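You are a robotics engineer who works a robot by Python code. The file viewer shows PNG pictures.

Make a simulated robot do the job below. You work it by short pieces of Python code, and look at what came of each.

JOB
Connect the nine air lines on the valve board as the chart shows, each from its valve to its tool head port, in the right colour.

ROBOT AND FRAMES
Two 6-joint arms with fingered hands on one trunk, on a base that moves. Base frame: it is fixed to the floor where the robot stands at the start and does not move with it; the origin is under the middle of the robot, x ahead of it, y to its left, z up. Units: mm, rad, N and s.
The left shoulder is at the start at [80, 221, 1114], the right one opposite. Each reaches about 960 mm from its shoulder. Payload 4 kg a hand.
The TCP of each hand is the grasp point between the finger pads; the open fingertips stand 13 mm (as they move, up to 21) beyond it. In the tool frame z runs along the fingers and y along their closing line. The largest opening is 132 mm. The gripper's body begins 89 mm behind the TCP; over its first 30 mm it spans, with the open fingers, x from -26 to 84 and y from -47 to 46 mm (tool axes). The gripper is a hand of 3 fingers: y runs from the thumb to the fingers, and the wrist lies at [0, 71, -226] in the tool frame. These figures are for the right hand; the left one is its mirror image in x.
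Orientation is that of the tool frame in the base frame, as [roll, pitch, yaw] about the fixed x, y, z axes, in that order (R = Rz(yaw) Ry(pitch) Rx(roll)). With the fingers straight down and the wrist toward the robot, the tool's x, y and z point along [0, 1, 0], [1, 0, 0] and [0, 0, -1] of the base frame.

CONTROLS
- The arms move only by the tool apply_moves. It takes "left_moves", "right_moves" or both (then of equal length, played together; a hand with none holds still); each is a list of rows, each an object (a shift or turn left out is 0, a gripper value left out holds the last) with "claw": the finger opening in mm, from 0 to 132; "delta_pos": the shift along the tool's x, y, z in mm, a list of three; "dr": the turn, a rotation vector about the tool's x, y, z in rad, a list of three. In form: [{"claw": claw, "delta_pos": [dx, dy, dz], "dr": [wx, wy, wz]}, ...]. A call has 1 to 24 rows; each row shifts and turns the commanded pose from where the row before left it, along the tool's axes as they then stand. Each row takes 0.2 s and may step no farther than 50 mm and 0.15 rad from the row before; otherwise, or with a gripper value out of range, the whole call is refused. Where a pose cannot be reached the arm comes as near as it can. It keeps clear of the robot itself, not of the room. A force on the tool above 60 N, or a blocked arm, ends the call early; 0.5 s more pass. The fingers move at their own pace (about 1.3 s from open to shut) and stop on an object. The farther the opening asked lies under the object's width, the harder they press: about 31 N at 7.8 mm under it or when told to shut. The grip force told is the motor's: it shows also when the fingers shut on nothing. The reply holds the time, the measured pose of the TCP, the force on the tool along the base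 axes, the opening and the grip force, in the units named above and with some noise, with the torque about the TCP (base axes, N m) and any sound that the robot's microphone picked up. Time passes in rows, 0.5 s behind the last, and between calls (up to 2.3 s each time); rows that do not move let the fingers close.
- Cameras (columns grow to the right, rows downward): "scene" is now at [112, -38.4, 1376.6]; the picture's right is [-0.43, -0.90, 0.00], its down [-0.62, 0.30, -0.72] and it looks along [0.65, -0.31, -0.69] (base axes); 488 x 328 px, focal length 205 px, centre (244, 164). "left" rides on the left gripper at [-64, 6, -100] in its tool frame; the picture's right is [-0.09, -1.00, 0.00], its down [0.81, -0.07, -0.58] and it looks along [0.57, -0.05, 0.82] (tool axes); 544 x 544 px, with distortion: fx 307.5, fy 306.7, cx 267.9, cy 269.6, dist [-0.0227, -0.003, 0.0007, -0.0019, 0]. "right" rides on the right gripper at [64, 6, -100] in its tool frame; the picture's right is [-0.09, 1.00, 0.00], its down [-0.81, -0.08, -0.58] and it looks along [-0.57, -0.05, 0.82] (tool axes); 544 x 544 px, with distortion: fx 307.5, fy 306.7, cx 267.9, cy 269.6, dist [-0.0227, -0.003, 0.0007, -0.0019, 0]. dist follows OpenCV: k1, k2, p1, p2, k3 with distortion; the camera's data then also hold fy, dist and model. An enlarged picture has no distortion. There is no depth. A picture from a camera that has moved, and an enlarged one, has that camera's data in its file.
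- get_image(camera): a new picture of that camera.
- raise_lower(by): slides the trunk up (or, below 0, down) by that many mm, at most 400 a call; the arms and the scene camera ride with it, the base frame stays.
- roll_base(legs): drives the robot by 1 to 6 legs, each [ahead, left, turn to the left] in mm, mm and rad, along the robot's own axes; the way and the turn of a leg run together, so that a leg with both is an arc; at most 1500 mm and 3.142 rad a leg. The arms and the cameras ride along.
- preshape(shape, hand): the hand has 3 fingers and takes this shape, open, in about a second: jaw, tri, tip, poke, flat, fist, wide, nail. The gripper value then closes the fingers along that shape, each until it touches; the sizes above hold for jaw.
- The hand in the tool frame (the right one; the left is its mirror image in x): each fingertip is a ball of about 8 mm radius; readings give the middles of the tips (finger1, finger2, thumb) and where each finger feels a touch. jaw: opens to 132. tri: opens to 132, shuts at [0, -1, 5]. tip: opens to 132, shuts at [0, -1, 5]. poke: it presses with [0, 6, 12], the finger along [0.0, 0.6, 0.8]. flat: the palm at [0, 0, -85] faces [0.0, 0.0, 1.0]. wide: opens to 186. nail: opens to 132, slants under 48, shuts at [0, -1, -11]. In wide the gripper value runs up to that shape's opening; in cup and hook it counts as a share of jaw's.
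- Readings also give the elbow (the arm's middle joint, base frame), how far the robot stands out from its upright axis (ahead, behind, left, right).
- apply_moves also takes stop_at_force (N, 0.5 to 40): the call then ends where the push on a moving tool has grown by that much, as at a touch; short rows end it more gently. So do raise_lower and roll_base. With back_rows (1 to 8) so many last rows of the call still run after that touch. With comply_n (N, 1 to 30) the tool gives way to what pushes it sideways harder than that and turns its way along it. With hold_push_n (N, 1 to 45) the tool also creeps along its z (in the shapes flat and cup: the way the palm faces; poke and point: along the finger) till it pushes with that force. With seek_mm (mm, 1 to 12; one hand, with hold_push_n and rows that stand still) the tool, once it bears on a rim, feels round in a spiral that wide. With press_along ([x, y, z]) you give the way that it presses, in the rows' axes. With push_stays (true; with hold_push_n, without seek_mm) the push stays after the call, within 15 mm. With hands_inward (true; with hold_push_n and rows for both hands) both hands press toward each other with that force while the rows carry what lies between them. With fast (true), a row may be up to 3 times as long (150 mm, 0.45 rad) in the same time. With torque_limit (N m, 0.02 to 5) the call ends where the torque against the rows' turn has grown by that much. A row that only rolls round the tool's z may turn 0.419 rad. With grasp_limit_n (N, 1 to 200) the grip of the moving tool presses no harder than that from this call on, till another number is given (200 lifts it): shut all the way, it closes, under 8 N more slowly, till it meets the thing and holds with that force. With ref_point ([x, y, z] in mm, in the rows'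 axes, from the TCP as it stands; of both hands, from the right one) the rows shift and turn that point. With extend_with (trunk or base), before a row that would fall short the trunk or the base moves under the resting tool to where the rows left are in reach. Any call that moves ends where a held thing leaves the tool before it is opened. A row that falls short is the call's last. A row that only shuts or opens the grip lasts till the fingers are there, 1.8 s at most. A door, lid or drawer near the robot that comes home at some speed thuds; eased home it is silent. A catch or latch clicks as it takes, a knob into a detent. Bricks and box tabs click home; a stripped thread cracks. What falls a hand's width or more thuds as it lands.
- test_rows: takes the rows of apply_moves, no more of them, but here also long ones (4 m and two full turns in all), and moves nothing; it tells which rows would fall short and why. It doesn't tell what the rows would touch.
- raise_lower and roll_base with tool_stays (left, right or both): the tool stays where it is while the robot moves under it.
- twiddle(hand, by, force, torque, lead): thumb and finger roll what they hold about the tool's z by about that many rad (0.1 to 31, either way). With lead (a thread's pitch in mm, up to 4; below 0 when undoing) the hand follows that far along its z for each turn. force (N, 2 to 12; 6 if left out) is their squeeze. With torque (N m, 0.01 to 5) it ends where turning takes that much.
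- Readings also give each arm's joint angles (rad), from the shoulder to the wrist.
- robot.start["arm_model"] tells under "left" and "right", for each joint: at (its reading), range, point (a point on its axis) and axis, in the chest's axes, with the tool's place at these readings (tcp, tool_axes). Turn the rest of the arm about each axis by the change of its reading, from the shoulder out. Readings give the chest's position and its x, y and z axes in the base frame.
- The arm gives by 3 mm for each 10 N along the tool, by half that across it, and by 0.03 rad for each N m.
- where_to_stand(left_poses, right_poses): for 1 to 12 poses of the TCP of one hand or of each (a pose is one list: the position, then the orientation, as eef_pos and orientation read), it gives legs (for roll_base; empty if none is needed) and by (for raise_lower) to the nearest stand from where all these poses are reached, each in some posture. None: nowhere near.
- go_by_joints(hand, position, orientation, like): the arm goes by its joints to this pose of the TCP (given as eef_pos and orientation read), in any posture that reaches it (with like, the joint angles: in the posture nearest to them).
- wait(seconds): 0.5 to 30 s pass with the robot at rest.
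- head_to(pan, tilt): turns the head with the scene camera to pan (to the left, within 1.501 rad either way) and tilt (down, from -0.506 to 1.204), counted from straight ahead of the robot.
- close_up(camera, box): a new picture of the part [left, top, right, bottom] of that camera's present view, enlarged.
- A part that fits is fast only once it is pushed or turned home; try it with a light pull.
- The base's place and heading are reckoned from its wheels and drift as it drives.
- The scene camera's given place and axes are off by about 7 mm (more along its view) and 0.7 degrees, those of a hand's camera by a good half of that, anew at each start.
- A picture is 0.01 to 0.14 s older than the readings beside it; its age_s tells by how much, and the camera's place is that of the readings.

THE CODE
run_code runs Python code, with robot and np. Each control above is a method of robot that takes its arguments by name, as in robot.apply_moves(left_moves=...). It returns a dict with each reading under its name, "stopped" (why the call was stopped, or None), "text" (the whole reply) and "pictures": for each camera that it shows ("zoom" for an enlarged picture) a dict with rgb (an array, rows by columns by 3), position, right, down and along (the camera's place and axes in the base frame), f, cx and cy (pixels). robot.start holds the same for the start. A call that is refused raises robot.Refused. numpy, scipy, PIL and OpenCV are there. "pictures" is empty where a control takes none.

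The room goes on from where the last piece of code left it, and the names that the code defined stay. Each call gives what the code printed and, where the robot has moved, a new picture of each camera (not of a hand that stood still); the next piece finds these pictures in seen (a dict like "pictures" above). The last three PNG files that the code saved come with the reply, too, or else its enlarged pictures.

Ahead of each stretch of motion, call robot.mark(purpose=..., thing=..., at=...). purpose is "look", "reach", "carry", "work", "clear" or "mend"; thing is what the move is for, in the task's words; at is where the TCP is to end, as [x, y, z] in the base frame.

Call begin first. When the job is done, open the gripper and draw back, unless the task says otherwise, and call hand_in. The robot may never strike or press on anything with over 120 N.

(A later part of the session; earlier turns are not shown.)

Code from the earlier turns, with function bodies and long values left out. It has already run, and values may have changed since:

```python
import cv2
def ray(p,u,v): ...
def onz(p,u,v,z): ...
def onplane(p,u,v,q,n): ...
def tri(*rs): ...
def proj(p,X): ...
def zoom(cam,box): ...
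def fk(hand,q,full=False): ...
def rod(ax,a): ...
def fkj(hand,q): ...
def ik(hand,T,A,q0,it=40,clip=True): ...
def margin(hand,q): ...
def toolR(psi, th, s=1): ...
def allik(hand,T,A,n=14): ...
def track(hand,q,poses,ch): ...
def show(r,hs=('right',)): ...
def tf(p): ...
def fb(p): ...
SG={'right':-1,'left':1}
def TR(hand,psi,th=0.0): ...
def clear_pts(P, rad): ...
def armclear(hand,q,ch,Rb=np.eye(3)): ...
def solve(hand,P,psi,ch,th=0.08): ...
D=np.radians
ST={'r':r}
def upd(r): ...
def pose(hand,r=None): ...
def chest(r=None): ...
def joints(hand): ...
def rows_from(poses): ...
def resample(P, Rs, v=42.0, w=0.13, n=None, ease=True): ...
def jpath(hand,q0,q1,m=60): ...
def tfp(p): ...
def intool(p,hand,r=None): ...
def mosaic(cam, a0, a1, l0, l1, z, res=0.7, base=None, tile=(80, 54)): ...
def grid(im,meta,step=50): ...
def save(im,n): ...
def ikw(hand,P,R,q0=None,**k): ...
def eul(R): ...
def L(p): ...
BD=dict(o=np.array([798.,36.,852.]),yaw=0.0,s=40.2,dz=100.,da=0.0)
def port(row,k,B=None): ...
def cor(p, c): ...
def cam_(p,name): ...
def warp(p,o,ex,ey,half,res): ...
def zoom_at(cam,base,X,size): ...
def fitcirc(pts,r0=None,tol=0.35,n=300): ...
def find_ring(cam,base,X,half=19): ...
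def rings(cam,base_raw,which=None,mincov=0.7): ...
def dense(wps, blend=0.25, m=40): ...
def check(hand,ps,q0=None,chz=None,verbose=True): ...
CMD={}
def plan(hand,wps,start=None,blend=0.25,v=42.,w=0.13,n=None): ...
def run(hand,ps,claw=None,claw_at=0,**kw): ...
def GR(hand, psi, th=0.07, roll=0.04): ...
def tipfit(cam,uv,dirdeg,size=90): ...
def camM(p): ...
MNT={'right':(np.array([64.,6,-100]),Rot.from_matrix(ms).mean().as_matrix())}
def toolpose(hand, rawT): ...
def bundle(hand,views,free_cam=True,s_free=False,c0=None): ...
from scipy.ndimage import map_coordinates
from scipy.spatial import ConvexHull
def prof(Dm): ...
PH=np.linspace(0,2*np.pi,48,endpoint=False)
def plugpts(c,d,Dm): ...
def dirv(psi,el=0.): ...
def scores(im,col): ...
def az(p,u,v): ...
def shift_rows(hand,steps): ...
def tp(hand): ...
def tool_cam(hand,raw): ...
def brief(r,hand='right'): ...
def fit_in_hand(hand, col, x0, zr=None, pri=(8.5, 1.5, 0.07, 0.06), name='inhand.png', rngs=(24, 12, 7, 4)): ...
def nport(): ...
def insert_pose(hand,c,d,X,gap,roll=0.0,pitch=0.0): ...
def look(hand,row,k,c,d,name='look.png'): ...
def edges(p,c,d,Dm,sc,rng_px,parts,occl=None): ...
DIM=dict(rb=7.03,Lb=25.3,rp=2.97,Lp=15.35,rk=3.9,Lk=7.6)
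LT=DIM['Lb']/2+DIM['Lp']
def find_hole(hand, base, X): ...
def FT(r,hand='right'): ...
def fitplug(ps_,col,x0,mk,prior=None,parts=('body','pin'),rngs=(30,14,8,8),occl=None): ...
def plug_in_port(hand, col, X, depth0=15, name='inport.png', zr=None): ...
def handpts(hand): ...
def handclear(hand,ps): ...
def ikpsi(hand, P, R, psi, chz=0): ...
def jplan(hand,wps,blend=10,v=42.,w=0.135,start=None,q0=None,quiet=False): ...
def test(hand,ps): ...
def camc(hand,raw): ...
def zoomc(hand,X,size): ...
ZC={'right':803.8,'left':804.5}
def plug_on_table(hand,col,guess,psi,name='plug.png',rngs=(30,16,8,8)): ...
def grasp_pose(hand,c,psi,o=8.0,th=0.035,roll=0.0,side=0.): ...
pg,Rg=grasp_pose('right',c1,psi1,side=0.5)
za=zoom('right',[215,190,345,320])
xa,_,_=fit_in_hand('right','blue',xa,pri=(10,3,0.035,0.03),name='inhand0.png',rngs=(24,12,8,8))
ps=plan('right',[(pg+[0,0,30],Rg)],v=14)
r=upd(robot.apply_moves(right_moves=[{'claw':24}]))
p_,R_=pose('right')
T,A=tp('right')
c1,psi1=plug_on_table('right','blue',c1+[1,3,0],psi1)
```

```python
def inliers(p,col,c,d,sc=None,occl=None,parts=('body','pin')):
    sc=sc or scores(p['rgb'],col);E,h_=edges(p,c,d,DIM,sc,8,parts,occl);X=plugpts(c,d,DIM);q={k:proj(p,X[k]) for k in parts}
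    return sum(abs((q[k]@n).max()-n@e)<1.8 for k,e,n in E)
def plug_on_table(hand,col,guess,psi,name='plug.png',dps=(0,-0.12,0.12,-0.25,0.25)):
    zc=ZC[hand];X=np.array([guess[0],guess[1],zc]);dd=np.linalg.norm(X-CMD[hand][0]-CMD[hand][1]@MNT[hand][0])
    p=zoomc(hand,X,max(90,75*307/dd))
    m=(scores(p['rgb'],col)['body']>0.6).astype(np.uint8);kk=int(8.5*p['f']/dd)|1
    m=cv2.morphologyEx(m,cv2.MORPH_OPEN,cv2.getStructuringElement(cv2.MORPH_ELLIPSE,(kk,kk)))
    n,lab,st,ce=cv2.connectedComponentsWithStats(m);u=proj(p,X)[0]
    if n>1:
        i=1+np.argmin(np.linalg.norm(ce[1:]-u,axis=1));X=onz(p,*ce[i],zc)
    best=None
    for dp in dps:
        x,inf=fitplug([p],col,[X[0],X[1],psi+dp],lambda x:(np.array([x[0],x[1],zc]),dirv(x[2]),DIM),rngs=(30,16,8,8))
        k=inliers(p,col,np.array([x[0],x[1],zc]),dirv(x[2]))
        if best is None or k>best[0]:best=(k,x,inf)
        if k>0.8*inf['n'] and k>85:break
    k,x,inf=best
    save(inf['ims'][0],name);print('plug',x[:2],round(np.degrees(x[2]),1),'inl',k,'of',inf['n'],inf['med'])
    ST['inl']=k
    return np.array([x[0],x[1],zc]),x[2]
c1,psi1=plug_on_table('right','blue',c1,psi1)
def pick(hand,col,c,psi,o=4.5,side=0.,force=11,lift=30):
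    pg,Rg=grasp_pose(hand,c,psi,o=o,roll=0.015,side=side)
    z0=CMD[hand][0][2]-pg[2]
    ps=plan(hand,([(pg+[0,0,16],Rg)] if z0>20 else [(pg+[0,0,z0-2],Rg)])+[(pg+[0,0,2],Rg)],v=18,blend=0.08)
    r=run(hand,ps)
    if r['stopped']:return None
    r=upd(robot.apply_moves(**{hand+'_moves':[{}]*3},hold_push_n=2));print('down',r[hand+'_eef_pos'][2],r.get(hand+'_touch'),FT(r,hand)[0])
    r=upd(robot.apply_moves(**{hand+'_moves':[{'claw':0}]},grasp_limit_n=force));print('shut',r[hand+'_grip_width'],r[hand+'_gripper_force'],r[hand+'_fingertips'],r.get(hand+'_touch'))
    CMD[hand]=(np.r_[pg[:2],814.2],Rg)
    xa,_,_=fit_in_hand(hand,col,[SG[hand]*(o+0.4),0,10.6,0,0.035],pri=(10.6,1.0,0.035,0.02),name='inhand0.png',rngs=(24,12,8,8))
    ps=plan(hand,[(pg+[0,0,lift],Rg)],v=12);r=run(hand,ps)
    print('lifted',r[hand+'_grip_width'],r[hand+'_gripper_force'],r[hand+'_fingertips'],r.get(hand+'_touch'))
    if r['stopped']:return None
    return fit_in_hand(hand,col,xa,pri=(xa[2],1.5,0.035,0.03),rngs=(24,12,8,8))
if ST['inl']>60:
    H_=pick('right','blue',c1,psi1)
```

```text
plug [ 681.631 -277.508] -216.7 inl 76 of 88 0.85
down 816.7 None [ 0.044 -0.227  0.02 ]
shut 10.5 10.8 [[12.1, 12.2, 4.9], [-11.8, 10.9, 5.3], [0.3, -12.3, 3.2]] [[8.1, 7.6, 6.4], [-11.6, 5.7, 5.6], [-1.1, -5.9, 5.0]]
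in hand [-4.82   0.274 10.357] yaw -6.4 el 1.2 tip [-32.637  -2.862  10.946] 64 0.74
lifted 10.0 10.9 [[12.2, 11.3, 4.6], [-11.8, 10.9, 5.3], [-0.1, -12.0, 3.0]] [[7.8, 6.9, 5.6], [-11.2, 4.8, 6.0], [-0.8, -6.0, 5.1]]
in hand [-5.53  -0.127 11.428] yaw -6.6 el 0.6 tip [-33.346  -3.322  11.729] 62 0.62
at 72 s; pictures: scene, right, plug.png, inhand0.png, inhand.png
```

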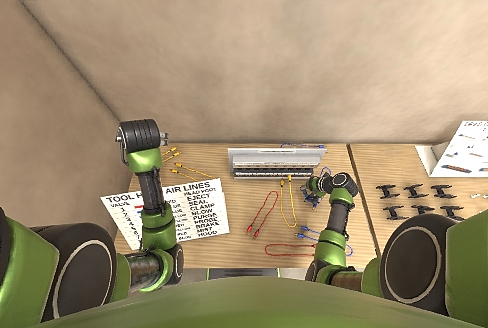

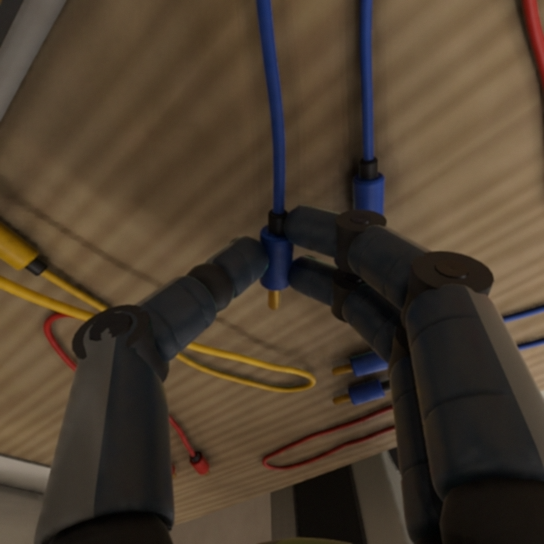

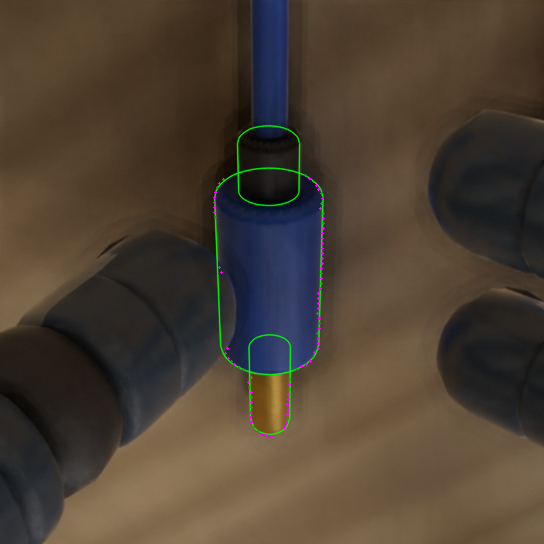

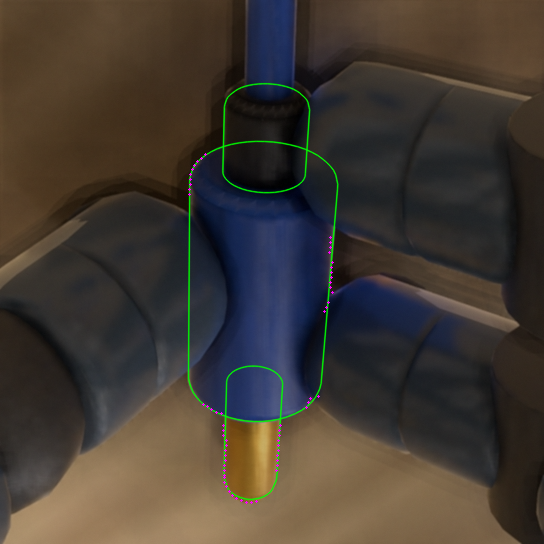

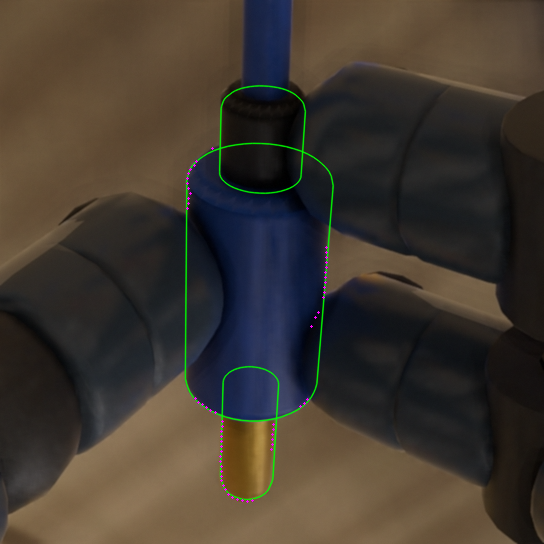

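```python
def fit_in_hand(hand,col,x0,pri=(10,1.5,0.035,0.03),name='inhand.png',rngs=(24,12,8,8),zr=None,dyaw=(0,)):
    sg=SG[hand];cx=278 if hand=='right' else 272
    zs=[zoom(hand,[cx-45,205,cx+45,295]),zoom(hand,[cx-45,245,cx+45,335])]
    qs=[tool_cam(hand,z)[0] for z in zs]
    mk=lambda x:(x[:3],np.array([sg*np.cos(x[3])*np.cos(x[4]),np.sin(x[3])*np.cos(x[4]),np.sin(x[4])]),DIM)
    occ=[]
    for z in zs:
        f=cv2.GaussianBlur(z['rgb'],(0,0),1.5).astype(float);s=(f[...,2]-f[...,0])/(f.sum(2)+12)
        o=((s>0.02)&(s<0.2)&(f[...,1]>0.62*f[...,2])).astype(np.uint8)
        occ.append(cv2.dilate(cv2.morphologyEx(o,cv2.MORPH_OPEN,np.ones((21,21))),np.ones((25,25)))>0)
    best=None
    for dy in dyaw:
        x,inf=fitplug(qs,col,np.array(x0,float)+[0,0,0,dy,0],mk,prior=lambda x:np.array([(x[2]-pri[0])/pri[1],(x[4]-pri[2])/pri[3]])*4,rngs=rngs,occl=occ)
        k=sum(inliers(q,col,*mk(x)[:2],occl=o) for q,o in zip(qs,occ))
        if best is None or k>best[0]:best=(k,x,inf)
    k,x,inf=best
    save(np.concatenate(inf['ims'],1),name);c,d,_=mk(x)
    print('in hand',x[:3].round(1),'yaw',round(np.degrees(x[3]),1),'el',round(np.degrees(x[4]),1),'tip',(c+d*LT).round(1),'inl',k,'of',inf['n'],inf['med'])
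    return x,c,d
xh,ch_,dh=fit_in_hand('right','blue',H_[0],pri=(9.6,2.0,0.035,0.04))
def insert_pose(hand,c,d,X,gap,th=0.07,yawmax=0.07,roll=0.):
    n=nport();R0=TR(hand,BD['yaw'],th);v=R0@d;yw=np.arctan2(v[1],v[0])-BD['yaw']
    R=rod(n,roll)@rod(np.array([0,0,1.]),-np.clip(yw*0.8,-yawmax,yawmax))@R0
    return X-n*gap-R@(c+d*LT),R
BD['o'][2]=846.8;BD['o'][1]=41.6
pi_,Ri=insert_pose('right',ch_,dh,port(0,9),7.0);print(pi_,Ri@dh)
ps=jplan('right',[([672,-292,900],CMD['right'][1]),([690,-290,895],Ri,0.0),(pi_+[-16,0,4],Ri),(pi_,Ri)])
for p,R in ps[::4]:print(p,R@dh)
test('right',ps)
```

```text
in hand [-5.2 -0.1 11.1] yaw -6.8 el 0.1 tip [-33.1  -3.4  11.2] inl 81 of 126 1.63
[ 752.212 -277.773  855.65 ] [ 0.997 -0.039  0.067]
rows 35 margin 0.46 err 0.1 arm {'wall': 243, 'board': 28, 'chart': 274, 'table': 154} hand {'table': 44, 'wall': 235, 'chart': 280, 'board': 19} end q [ 0.02 -0.01  1.51 -0.7  -1.4  -1.55]
[ 685.448 -280.532  844.6  ] [-0.724  0.689  0.031]
[ 673.112 -291.851  899.674] [-0.858  0.498 -0.122]
[ 675.309 -291.607  899.069] [-0.956  0.03  -0.291]
[ 677.664 -291.345  898.414] [-0.834 -0.468 -0.291]
[ 680.156 -291.068  897.722] [-0.512 -0.846 -0.146]
[ 682.693 -290.787  897.017] [-0.061 -0.996  0.062]
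[ 685.148 -290.514  896.335] [ 0.412 -0.883  0.225]
[ 687.448 -290.257  895.697] [ 0.793 -0.554  0.255]
[ 690.707 -289.722  894.245] [ 0.986 -0.122  0.114]
every row is in reach
at 72 s; pictures: scene, inhand.png
```

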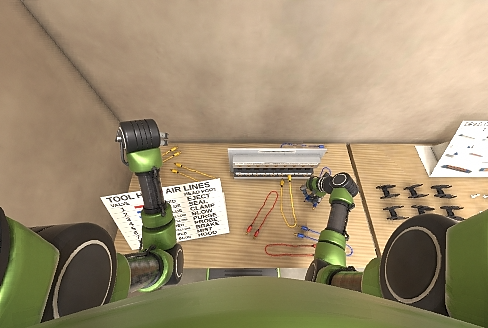

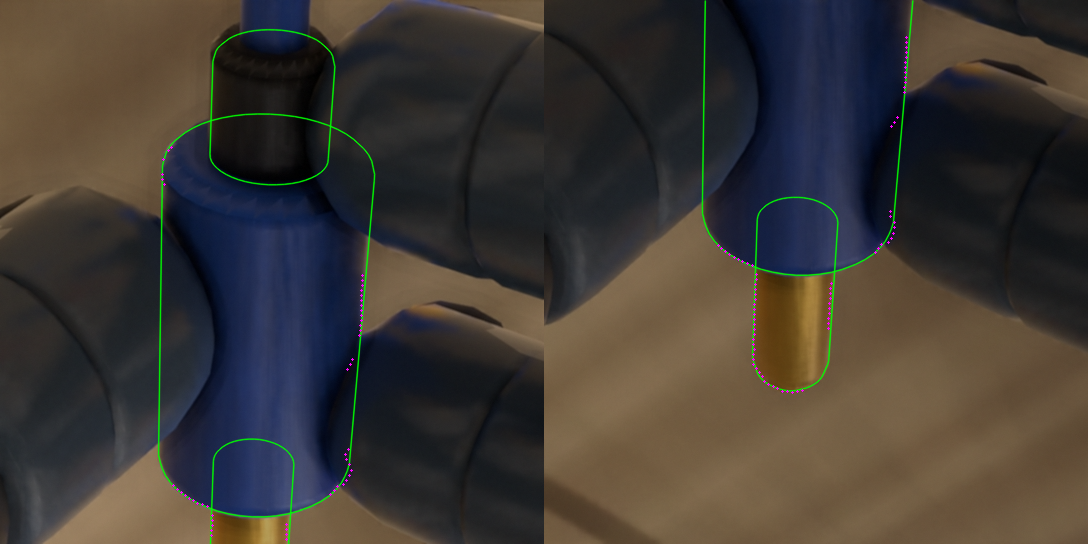

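```python
robot.mark(purpose='carry',thing='blue air line to valve 9',at=L(pi_))
r=run('right',ps);brief(r)
def ring_meas(hand,X):
    # ring centre with its depth taken from its width; command frame
    n=nport();ex=-np.cross([0,0,1.],n);ey=np.array([0,0,-1.])
    p=zoomc(hand,X,90)
    im,g=warp(p,X,ex,ey,17,0.1);f=cv2.GaussianBlur(im,(0,0),1.5).astype(float)
    sat=(f[...,0]-f[...,2])/(f[...,0]+8);gr=f[...,1]/(f[...,0]+1)
    m=((sat>0.5)&(gr>0.45)&(gr<0.85)&(f[...,0]>32)).astype(np.uint8)
    cs,_=cv2.findContours(m,cv2.RETR_LIST,cv2.CHAIN_APPROX_NONE)
    if not cs:return None
    o=fitcirc(np.concatenate([c[:,0,:] for c in cs]).astype(float)*0.1+g[0],(8.8,10.2))
    if o is None:return None
    X1=X+o[0][0]*ex+o[0][1]*ey
    im,g=warp(p,X1,ex,ey,12,0.05);f=np.sqrt(cv2.GaussianBlur(im,(0,0),1.5).astype(float)+4);pts=[]
    for a in np.radians(np.arange(0,360,2)):
        rr=np.arange(8.7,10.4,0.025);x=(rr*np.cos(a)-g[0])/0.05;y=(rr*np.sin(a)-g[0])/0.05
        v=map_coordinates(f[...,0]-f[...,2],[y,x],order=1);gq=-(v[8:]-v[:-8]);i=gq.argmax()
        if gq[i]>1.2 and 0<i<len(gq)-1:pts.append((a,rr[i+4]))
    pts=np.array(pts);P=np.c_[pts[:,1]*np.cos(pts[:,0]),pts[:,1]*np.sin(pts[:,0])]
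    side=np.abs(np.sin(pts[:,0]))<0.62
    o2=fitcirc(P[side],(9.0,10.0),tol=0.15);o3=fitcirc(P,(9.0,10.0),tol=0.3)
    if o2 is None or o3 is None:return None
    both=(P[side][:,0]>0).sum()>8 and (P[side][:,0]<0).sum()>8
    for q in P:cv2.circle(im,tuple(int((v-g[0])/0.05) for v in q),1,(255,0,255),-1)
    cx=o2[0][0] if both else o3[0][0]
    return dict(X=X1+cx*ex+o3[0][1]*ey,r=o2[1] if both else None,cov=o3[2],cam=p['position'],im=im)
RR=9.42
def look(hand,row,k,c,d,name='look.png'):
    T,A=CMD[hand];tip=T+A@(c+d*LT);X0=port(row,k);o=ring_meas(hand,X0);Xc=X0
    if o:
        Xc=o['X'];ds=0
        if o['r']: ds=(RR/o['r']-1)
        print('ring off',(o['X']-X0).round(1),'r',o['r'] and round(o['r'],3),'cov',round(o['cov'],2),'range diff',round(ds*np.linalg.norm(Xc-o['cam']),1))
        Xc=Xc+(Xc-o['cam'])*np.clip(ds*0.5,-0.012,0.012)
    else: print('no ring')
    p=zoomc(hand,(tip+Xc)/2,110);im=p['rgb'].copy();X=plugpts(T+A@c,A@d,DIM)
    for kk in('body','pin'):
        q=proj(p,X[kk]);cv2.polylines(im,[np.round(q[ConvexHull(q).vertices]*8).astype(np.int32)],True,(0,255,0),1,cv2.LINE_AA,3)
    n=nport();e1=np.cross([0,0,1.],n)
    for rr in(3.6,RR):
        q=proj(p,Xc+rr*(np.cos(PH)[:,None]*e1+np.sin(PH)[:,None]*np.array([0,0,1.])));cv2.polylines(im,[np.round(q*8).astype(np.int32)],True,(255,0,255),1,cv2.LINE_AA,3)
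    save(np.concatenate([p['rgb'],im],1),name);print('port - tip',(Xc-tip).round(1),'port',Xc.round(1))
    return Xc-tip,Xc
xh,ch_,dh=fit_in_hand('right','blue',xh,pri=(xh[2],1.0,xh[4],0.04))
dv,Xc=look('right',0,9,ch_,dh)
```

```text
STOPPED stopped in row 7 (right hand): the held thing left the tool; the commanded pose is now the measured one
clock: 73.4
right_wrist_force: [-0.2, -0.2, -0.9]
right_ft_torque: [0.04, -0.01, 0.0]
right_grip_width: 0.1
right_gripper_force: 5.3
right_fingertips: [[12.1, 5.0, 5.4], [-11.4, 3.8, 5.2], [-0.1, -8.6, 3.7]]
right_joint angles: [0.403, -0.236, 0.0, 1.876, 0.562, -1.548, 1.466]
stopped in row 7 (right hand): the held thing left the tool; the commanded pose is now the measured one
in hand [-5.8  0.1 11.1] yaw -3.2 el 0.1 tip [-33.7  -1.4  11.2] inl 0 of 0 0.0
Traceback (most recent call last):
  File "code64", line 47, in <module>
    dv,Xc=look('right',0,9,ch_,dh)
          ~~~~^^^^^^^^^^^^^^^^^^^^
  File "code64", line 31, in look
    T,A=CMD[hand];tip=T+A@(c+d*LT);X0=port(row,k);o=ring_meas(hand,X0);Xc=X0
        ~~~^^^^^^
KeyError: 'right'
at 73 s; pictures: scene, right, inhand.png
```

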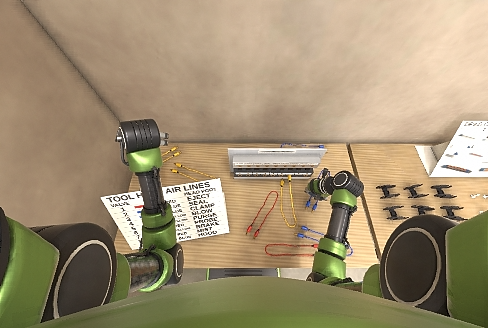

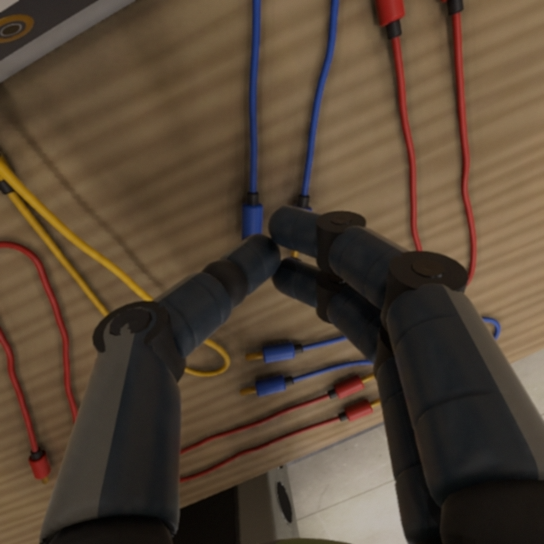

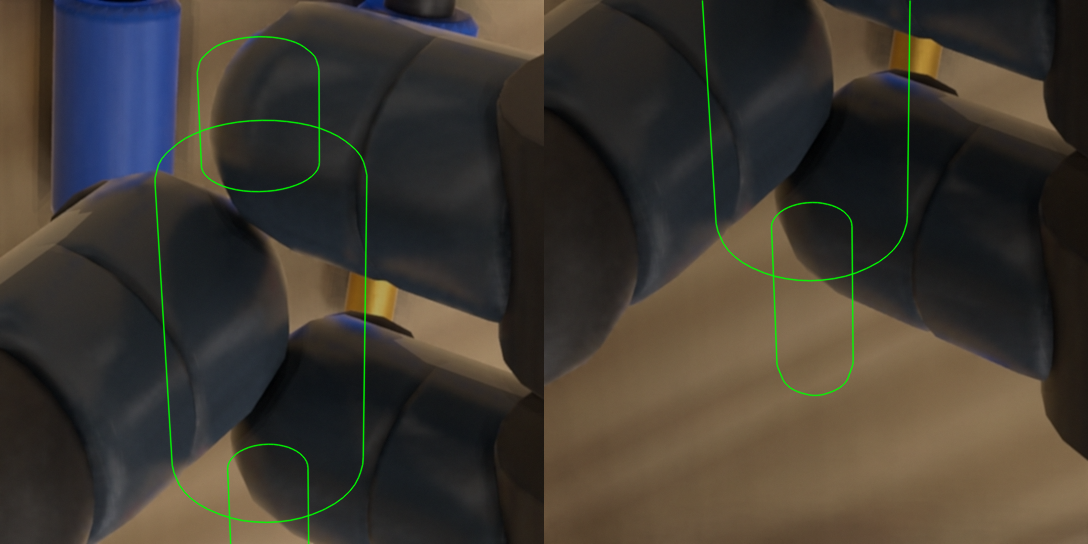

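```python
robot.mark(purpose='mend',thing='blue air line, first plug (slipped out)',at=L([685,-285,805]))
r=upd(robot.preshape(shape='nail',hand='right'));brief(r)
r=upd(robot.apply_moves(right_moves=[{'claw':24}]));brief(r)
p_,R_=pose('right');T,A=tp('right');print(p_,T,R_);CMD['right']=((p_+T)/2,R_)
zn=zoom('right',[140,150,460,470])
```

```text
clock: 74.3
right_wrist_force: [0.7, 0.5, -1.4]
right_ft_torque: [-0.02, 0.0, 0.01]
right_grip_width: 130.6
right_gripper_force: 0.1
right_fingertips: [[11.1, 67.0, 7.7], [-11.5, 69.1, 6.3], [-1.5, -69.9, 6.0]]
right_joint angles: [0.403, -0.236, 0.0, 1.876, 0.564, -1.546, 1.471]
clock: 76.7
right_wrist_force: [-0.4, -0.8, -0.2]
right_mean force: [0.29, 0.04, 0.06]
right_ft_torque: [0.01, 0.02, 0.0]
right_grip_width: 24.6
right_gripper_force: 0.0
right_fingertips: [[11.9, 20.5, -11.3], [-12.2, 20.3, -11.3], [0.5, -20.7, -12.3]]
right_joint angles: [0.403, -0.237, 0.0, 1.876, 0.564, -1.546, 1.471]
[ 672.963 -291.475  900.5  ] [ 674.162 -292.097  899.675] [[ 0.937 -0.338  0.085]
 [-0.32  -0.931 -0.178]
 [ 0.14   0.14  -0.98 ]]
at 77 s; pictures: scene, right, 242_zoom.png
```

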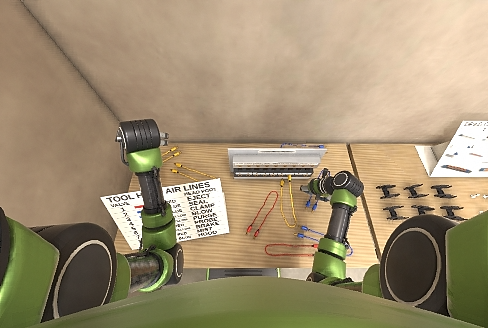

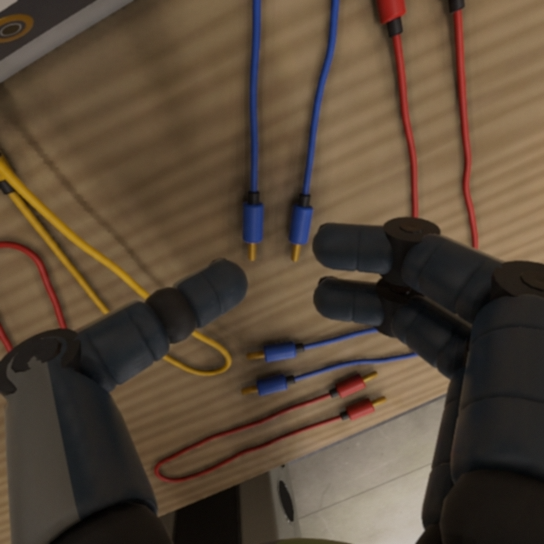

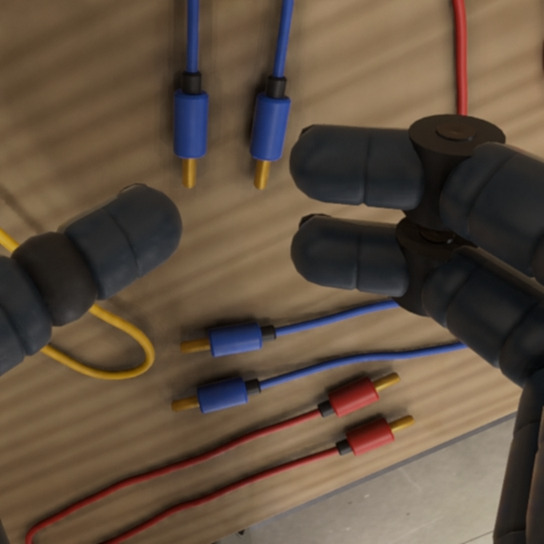

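```python
c1,psi1=plug_on_table('right','blue',onz(camc('right',robot.get_image(camera='right')['pictures']['right']),253,222,803.8),D(-212))
r=upd(robot.preshape(shape='tip',hand='right'))
def grasp_pose(hand,c,psi,o=1.0,th=0.01,roll=0.065,side=0.):
    R=GR(hand,psi,th,roll);p=c-dirv(psi)*o-R@np.array([0,-0.3+side,9.5]);p[2]=814.0
    return p,R
pg,Rg=grasp_pose('right',c1,psi1);print((Rg@np.array([[12,12,5],[-12,12,5],[0,-12,3]]).T).T)
ps=plan('right',[(pg+[0,0,60],Rg),(pg+[0,0,32],Rg)],v=14)
r=run('right',ps,claw=21);brief(r)
c1,psi1=plug_on_table('right','blue',c1,psi1)
```

```text
plug [ 661.677 -284.999] -207.4 inl 110 of 131 0.77
[[  4.959 -16.421  -4.33 ]
 [-16.35   -5.382  -4.09 ]
 [  5.385  10.477  -3.773]]
clock: 79.5
right_wrist_force: [-0.3, 0.4, -0.2]
right_ft_torque: [-0.02, -0.01, -0.01]
right_grip_width: 29.8
right_gripper_force: 5.8
right_fingertips: [[11.8, 22.5, 4.5], [-12.0, 23.5, 5.0], [0.4, -22.3, 4.2]]
right_joint angles: [0.45, -0.176, 0.0, 1.658, 0.637, -1.491, 1.546]
plug [ 661.059 -284.357] -207.4 inl 116 of 122 0.68
at 80 s; pictures: scene, right, plug.png
```

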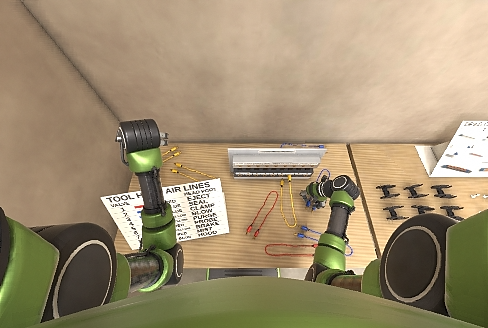

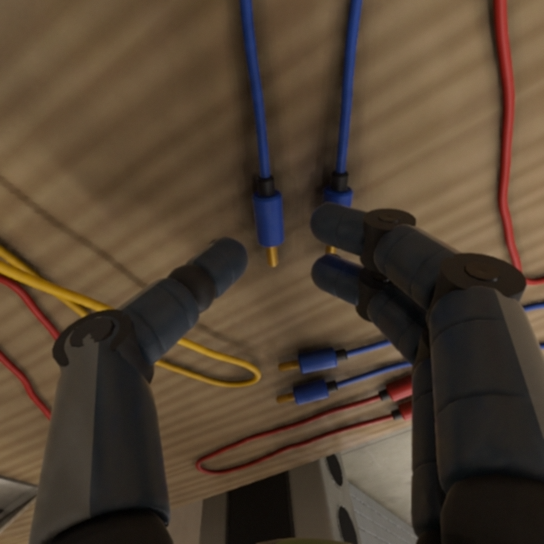

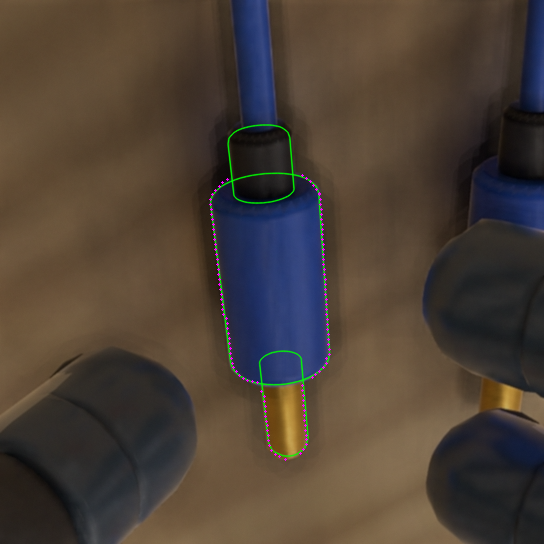

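```python
p=camc('right',robot.get_image(camera='right')['pictures']['right'])
print('neighbour distance',np.linalg.norm(onz(p,340,181,803.8)-onz(p,263,185,803.8)),np.linalg.norm(onz(p,332,247,803.8)-onz(p,272,252,803.8)))
def pick(hand,col,c,psi,o=0.8,side=0.,push=0.,force=12,lift=22,press=3.0):
    pg0,Rg=grasp_pose(hand,c,psi,o=o,side=side);pg,_=grasp_pose(hand,c,psi,o=o,side=side+push)
    z0=CMD[hand][0][2]-pg[2]
    ps=plan(hand,[(pg0+[0,0,min(16,z0-2)],Rg),(pg0+[0,0,4],Rg),(pg+[0,0,1.0],Rg)],v=14,blend=0.03)
    r=run(hand,ps)
    if r['stopped']:return None
    r=upd(robot.apply_moves(**{hand+'_moves':[{}]*4},hold_push_n=press));print('down',r[hand+'_eef_pos'][2],r.get(hand+'_touch'),FT(r,hand)[0])
    if not r.get(hand+'_touch') and FT(r,hand)[0][2]<1.0:
        r=upd(robot.apply_moves(**{hand+'_moves':[{}]*4},hold_push_n=press));print('down',r[hand+'_eef_pos'][2],r.get(hand+'_touch'),FT(r,hand)[0])
    r=upd(robot.apply_moves(**{hand+'_moves':[{'claw':0}]},grasp_limit_n=force));print('shut',r[hand+'_grip_width'],r[hand+'_gripper_force'],r[hand+'_fingertips'],r.get(hand+'_touch'),FT(r,hand)[0])
    CMD[hand]=(np.r_[pg[:2],813.2],Rg)
    xa,_,_=fit_in_hand(hand,col,[SG[hand]*(o+0.2),0,9.6,0,0.01],pri=(9.6,1.5,0.01,0.02),name='inhand0.png',dyaw=(0,-0.06,0.06))
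    ps=plan(hand,[(pg+[0,0,lift],Rg)],v=8);r=run(hand,ps)
    print('lifted',r[hand+'_grip_width'],r[hand+'_gripper_force'],r[hand+'_fingertips'],r.get(hand+'_touch'))
    if r['stopped']:return None
    return fit_in_hand(hand,col,xa,pri=(xa[2],1.5,0.01,0.03))
H_=pick('right','blue',c1,psi1,side=2.5,push=3.0)
```

```text
neighbour distance 36.32403746625327 32.36950905825441
down 816.7 [None, None, [2.9, -20.0, 15.0]] [-0.547 -0.343  2.94 ]
shut 9.3 12.0 [[12.2, 12.4, 5.3], [-12.7, 10.5, 5.8], [0.1, -12.1, 2.7]] [[11.8, 5.6, 5.6], [-10.9, 5.7, 6.6], [0.3, -6.5, 5.8]] [0.299 0.449 3.36 ]
in hand [-0.5 -0.2 10. ] yaw -0.9 el 0.2 tip [-28.4  -0.7  10.1] inl 113 of 152 0.58
lifted 9.4 11.6 [[12.2, 12.4, 5.3], [-12.7, 10.5, 5.8], [0.1, -12.1, 2.7]] [[11.7, 6.7, 5.2], [-10.6, 6.2, 6.3], [-0.4, -6.7, 4.8]]
in hand [-1.4 -0.3 11.4] yaw -0.4 el -0.5 tip [-29.4  -0.4  11.2] inl 126 of 170 1.05
at 85 s; pictures: scene, right, inhand0.png, inhand.png
```

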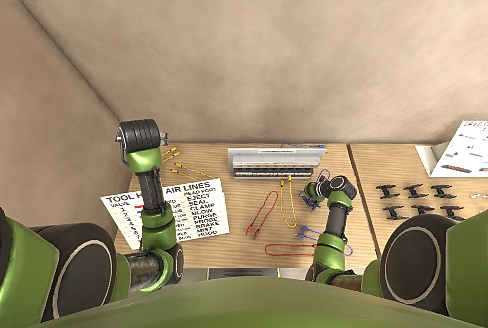

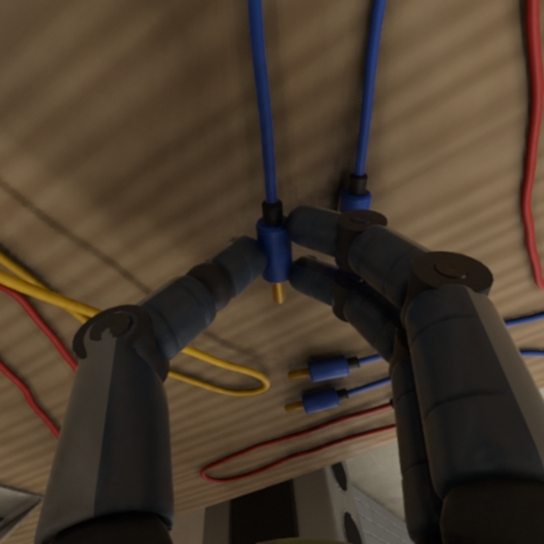

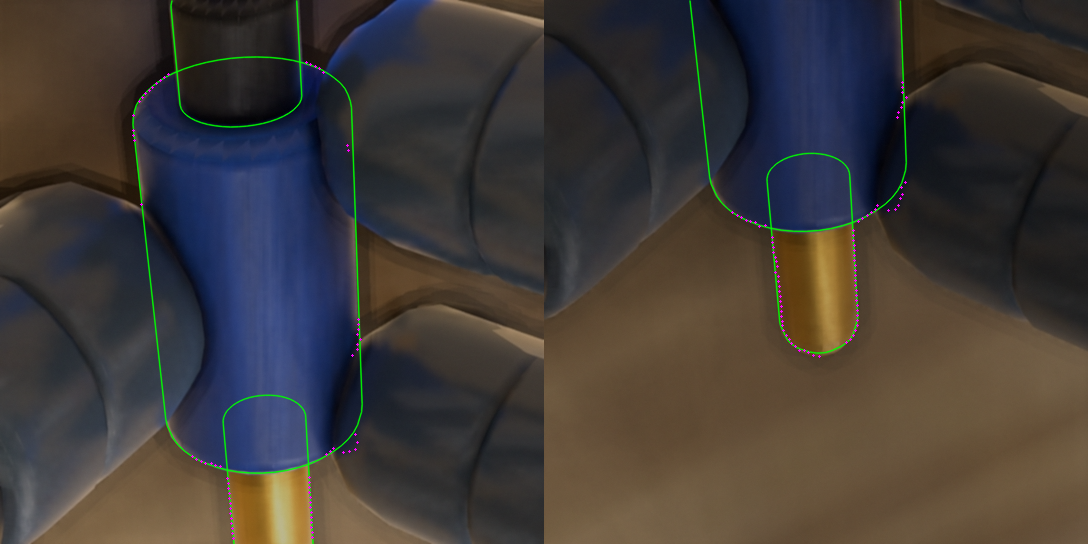

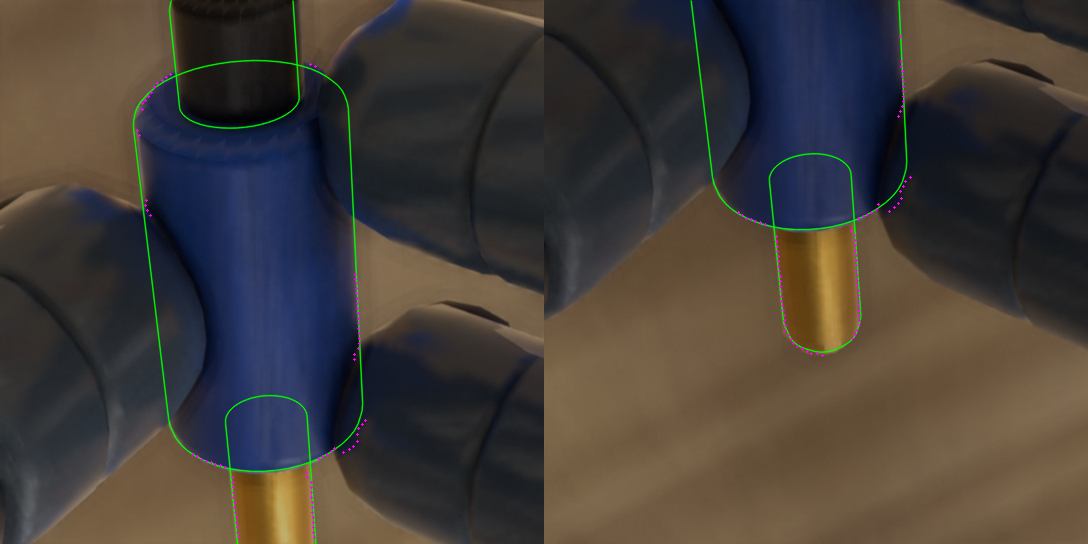

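```python
def att(hand,psi,th,phi): return rod(dirv(psi),phi)@TR(hand,psi,th)
def snap(hand):
    cx=278 if hand=='right' else 272
    return zoom(hand,[cx-60,195,cx+60,315])['rgb']
def creep(a,b):
    out=[]
    for nm,(x0,y0,x1,y1) in dict(sleeve=(215,30,290,125),front=(230,370,320,440)).items():
        ga,gb=[cv2.GaussianBlur(v,(0,0),1).astype(np.float32) for v in(a,b)]
        m=cv2.matchTemplate(gb[max(0,y0-25):y1+25,x0-25:x1+25],ga[y0:y1,x0:x1],cv2.TM_CCOEFF_NORMED);j,i=np.unravel_index(m.argmax(),m.shape)
        out.append((nm,int(i-25),int(j-min(25,y0)),round(float(m.max()),2)))
    print('creep px',out)
xh,ch_,dh=H_;xh=np.array([-0.8,-0.25,10.4,-0.01,0.0]);ch_=xh[:3];dh=np.array([-1,-0.01,0.])
s0=snap('right')
def turn_path(hand,P0,P1,psi0,psi1,phi0=0.3,th=0.05,n=12,al=-0.25):
    w=[]
    for u in np.linspace(0,1,n+1)[1:]:
        ps_=psi0+(psi1-psi0)*u;s=np.sin(ps_-al)
        phi=phi0*(max(0,-s)**2 if hand=='right' else -max(0,s)**2)*min(1,u*5,(1-u)*5)
        w.append((np.array(P0)+(np.array(P1)-np.array(P0))*u,att(hand,ps_,th,phi)))
    return w
pi_,Ri=insert_pose('right',ch_,dh,port(0,9),7.0,th=0.055)
P0=CMD['right'][0]+[0,0,14]
for ph in(0.25,0.35):
    w=turn_path('right',P0,[690,-288,858],psi1,0.0,phi0=ph)
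    ps=plan('right',w+[(pi_+[-16,0,2],Ri),(pi_,Ri)],blend=0.15);o=check('right',ps);print(handclear('right',ps))
```

```text
rows 32 margin 0.03 err 0.0 {'wall': 217, 'board': 2, 'chart': 274, 'table': 146} maxstep 0.13 end [ 0.02  0.02  1.47 -0.7  -1.44 -1.51]
{'table': 23, 'wall': 232, 'chart': 286, 'board': 14}
rows 32 margin 0.09 err 0.0 {'wall': 217, 'board': 2, 'chart': 274, 'table': 146} maxstep 0.14 end [ 0.02  0.02  1.47 -0.7  -1.44 -1.51]
{'table': 23, 'wall': 232, 'chart': 280, 'board': 14}
at 85 s; pictures: 262_zoom.png
```

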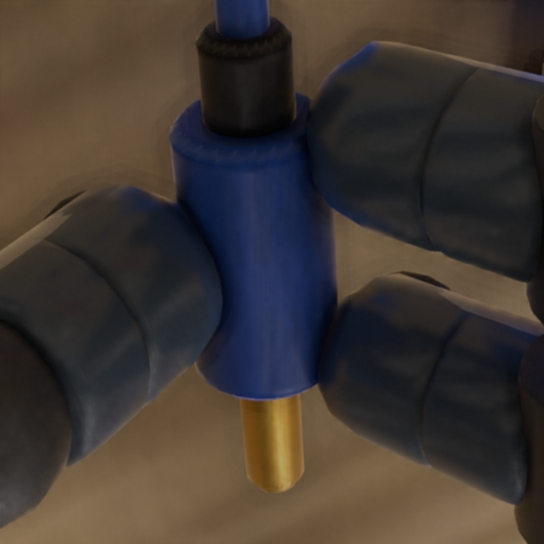

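```python
robot.mark(purpose='carry',thing='blue air line to valve 9',at=L(pi_))
r=run('right',ps);brief(r)
if not r['stopped']:
    s1=snap('right');creep(s0,s1);save(np.concatenate([s0,s1],1),'snap.png')
    dv,Xc=look('right',0,9,ch_,dh)
```

```text
clock: 92.3
right_wrist_force: [-0.3, -0.3, 0.3]
right_ft_torque: [-0.01, 0.04, 0.02]
right_grip_width: 9.0
right_gripper_force: 12.0
right_fingertips: [[12.5, 11.3, 5.0], [-12.7, 10.5, 5.8], [0.1, -12.1, 2.7]]
right_touch: [[11.9, 5.7, 6.5], [-11.1, 5.1, 5.7], [0.1, -6.6, 5.4]]
right_joint angles: [0.016, 0.014, 0.0, 1.482, -0.703, -1.45, -1.51]
creep px [('sleeve', -8, -5, 0.6), ('front', -10, -4, 0.74)]
ring off [-0.   0.5 -1.4] r 9.488 cov 0.92 range diff -1.1
port - tip [ 6.6  0.5 -1.1] port [ 792.7 -277.9  845.7]
at 93 s; pictures: scene, right, snap.png, look.png
```

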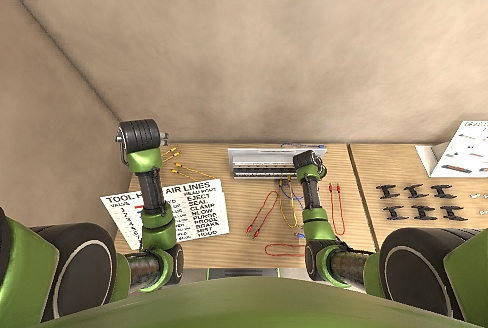

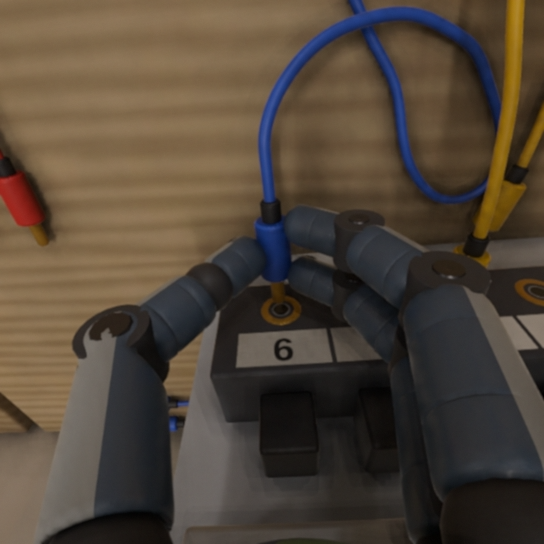

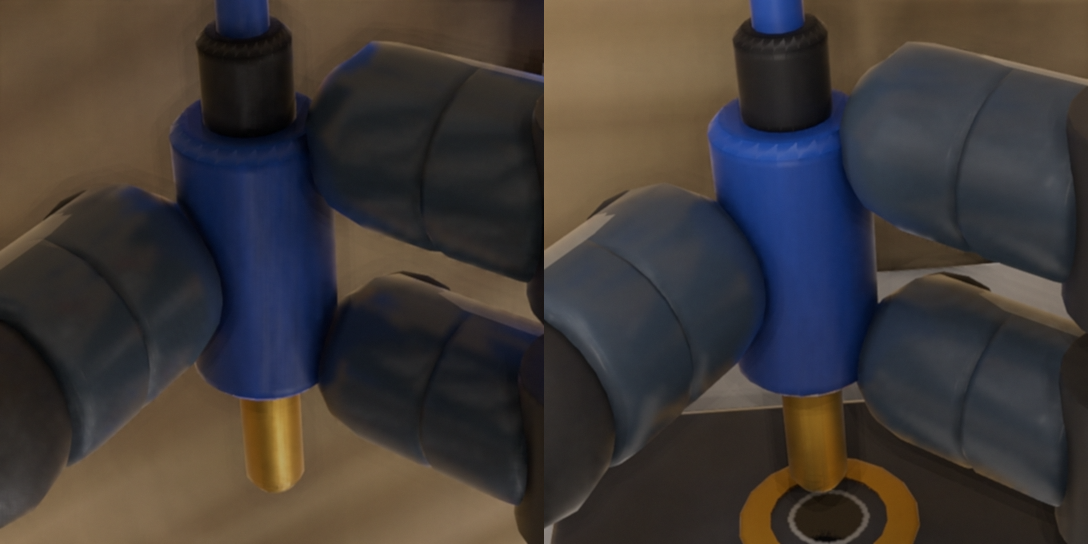

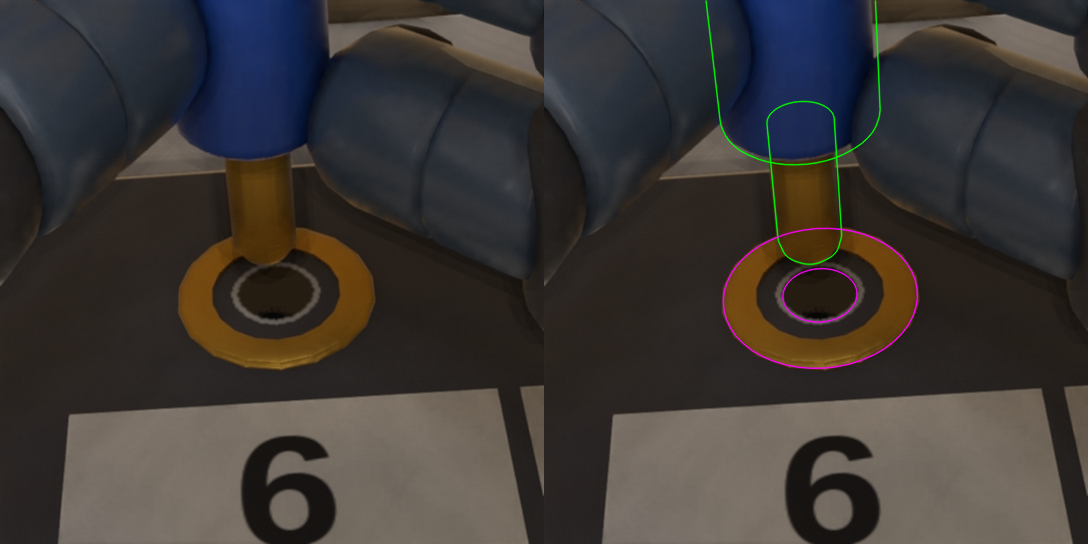

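```python
xh,ch_,dh=fit_in_hand('right','blue',xh,pri=(10.2,1.5,0.0,0.06))
dv,Xc=look('right',0,9,ch_,dh)
```

```text
in hand [-1.1 -0.6 11.8] yaw 0.0 el -2.7 tip [-29.1  -0.6  10.5] inl 140 of 170 0.5
ring off [-0.   0.5 -1.4] r 9.491 cov 0.92 range diff -1.1
port - tip [ 6.3  0.6 -1. ] port [ 792.7 -277.9  845.8]
at 93 s; pictures: inhand.png, look.png
```

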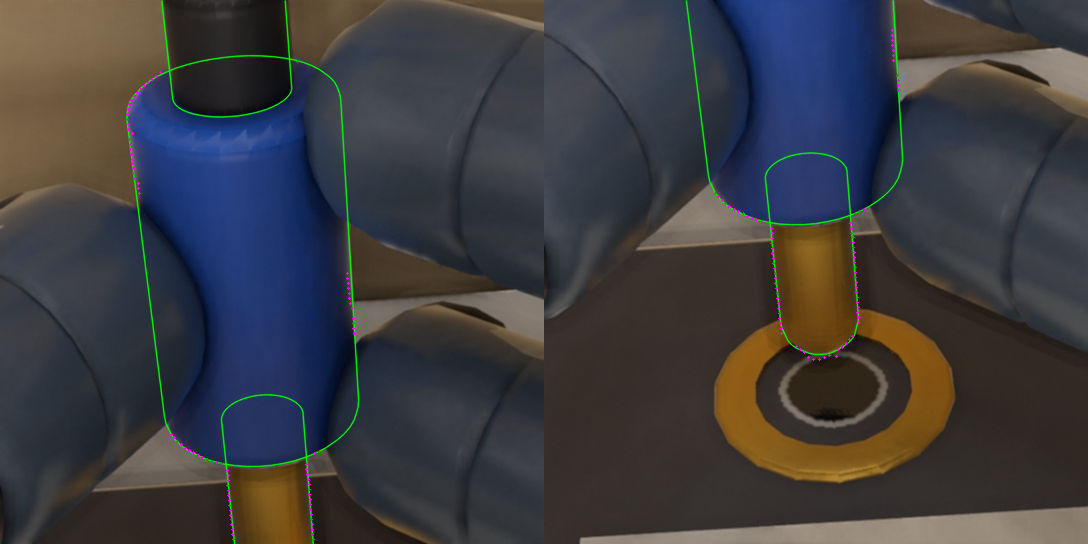

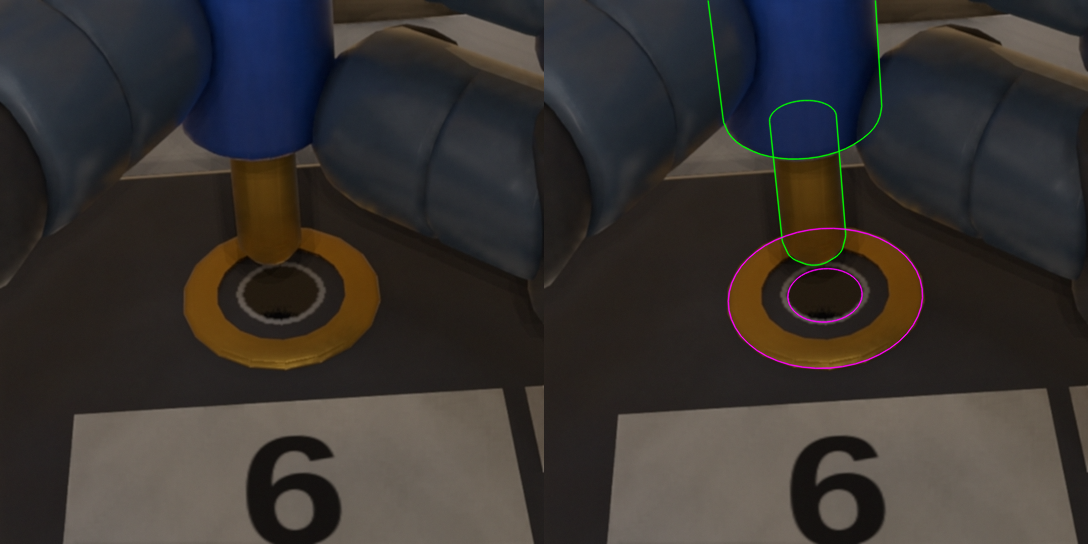

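```python
def stage1(hand,dv,d,depth=8.0,stop=4.5):
    n=nport();T,A=CMD[hand];gap=dv@n;lat=dv-n*gap;ax=A@d;ax=n+(ax/(ax@n)-n)*0.7
    k=max(2,int(np.ceil((gap-1)/2.5)));wts=np.r_[0.65,0.35,np.zeros(k-2)]
    steps=[lat*wts[i]+n*(gap-1)/k for i in range(k)]+[n*1.5,n*1.5]+[ax*(depth-2)/4]*4
    r=upd(robot.apply_moves(**{hand+'_moves':shift_rows(hand,steps)},stop_at_force=stop))
    if r['stopped']:
        print(r['stopped']);CMD[hand]=((pose(hand)[0]+tp(hand)[0])/2,A)
    else: CMD[hand]=(T+np.sum(steps,0),A)
    print('F',FT(r,hand),'grip',r[hand+'_grip_width'],r[hand+'_gripper_force'],r.get(hand+'_touch'),'cmd',CMD[hand][0],'meas',pose(hand)[0])
    return r
def in_port(hand,col,X,depth0=7,name='inport.png',pitch0=0.06):
    n=nport();o=ring_meas(hand,X)
    if o and o['cov']>0.4:
        X=o['X']
        if o['r']:X=X+(X-o['cam'])*np.clip((RR/o['r']-1)*0.5,-0.012,0.012)
    p=zoomc(hand,X-n*18,130)
    f=cv2.GaussianBlur(p['rgb'],(0,0),1.5).astype(float);s=(f[...,2]-f[...,0])/(f.sum(2)+12)
    occ=((s>0.03)&(s<0.19)&(f[...,1]>0.62*f[...,2])).astype(np.uint8)
    occ=cv2.dilate(cv2.morphologyEx(occ,cv2.MORPH_OPEN,np.ones((15,15))),np.ones((13,13)))>0
    def mk(x):
        d=dirv(BD['yaw']+x[1],x[2]);return X+np.array([0,x[3],x[4]])+d*(x[0]-LT),d,DIM
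    best=None
    for d0 in(depth0,depth0-4,depth0+3):
        x,inf=fitplug([p],col,[d0,0,pitch0,0,0],mk,prior=lambda x:np.array([x[1]/0.1,(x[2]-pitch0)/0.08,x[3]/0.4,x[4]/0.4])*3,parts=('body',),rngs=(24,12,8,8),occl=[occ])
        k=inliers(p,col,*mk(x)[:2],occl=occ,parts=('body',))
        if best is None or k>best[0]:best=(k,x,inf)
    k,x,inf=best
    save(np.concatenate([p['rgb'],inf['ims'][0]],1),name)
    print('ring',None if not o else (X.round(1),round(o['cov'],2)),'depth',round(x[0],1),'yaw,pitch',np.degrees(x[1:3]).round(1),x[3:].round(1),'inl',k,inf['n'])
    return x,X
robot.mark(purpose='work',thing='blue air line into valve 9',at=L(Xc+[-21,0,6]))
r=stage1('right',dv,dh)
x,X1=in_port('right','blue',Xc)
```

```text
stopped in row 9 (right hand): the force on the tool changed by as much as was asked; the commanded pose now lies on the row's line, as far along as the tool got
F (array([-1.594, -0.245,  0.8  ]), array([0.019, 0.005, 0.03 ])) grip 9.0 11.5 [[10.7, 5.4, 7.8], [-11.5, 5.1, 7.2], [0.7, -5.5, 6.0]] cmd [ 766.87  -278.181  855.933] meas [ 767.375 -278.356  856.2  ]
ring (array([ 792.9, -278.4,  846.9]), 0.78) depth 2.9 yaw,pitch [1.  4.9] [0.1 0. ] inl 40 46
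at 95 s; pictures: scene, right, inport.png
```

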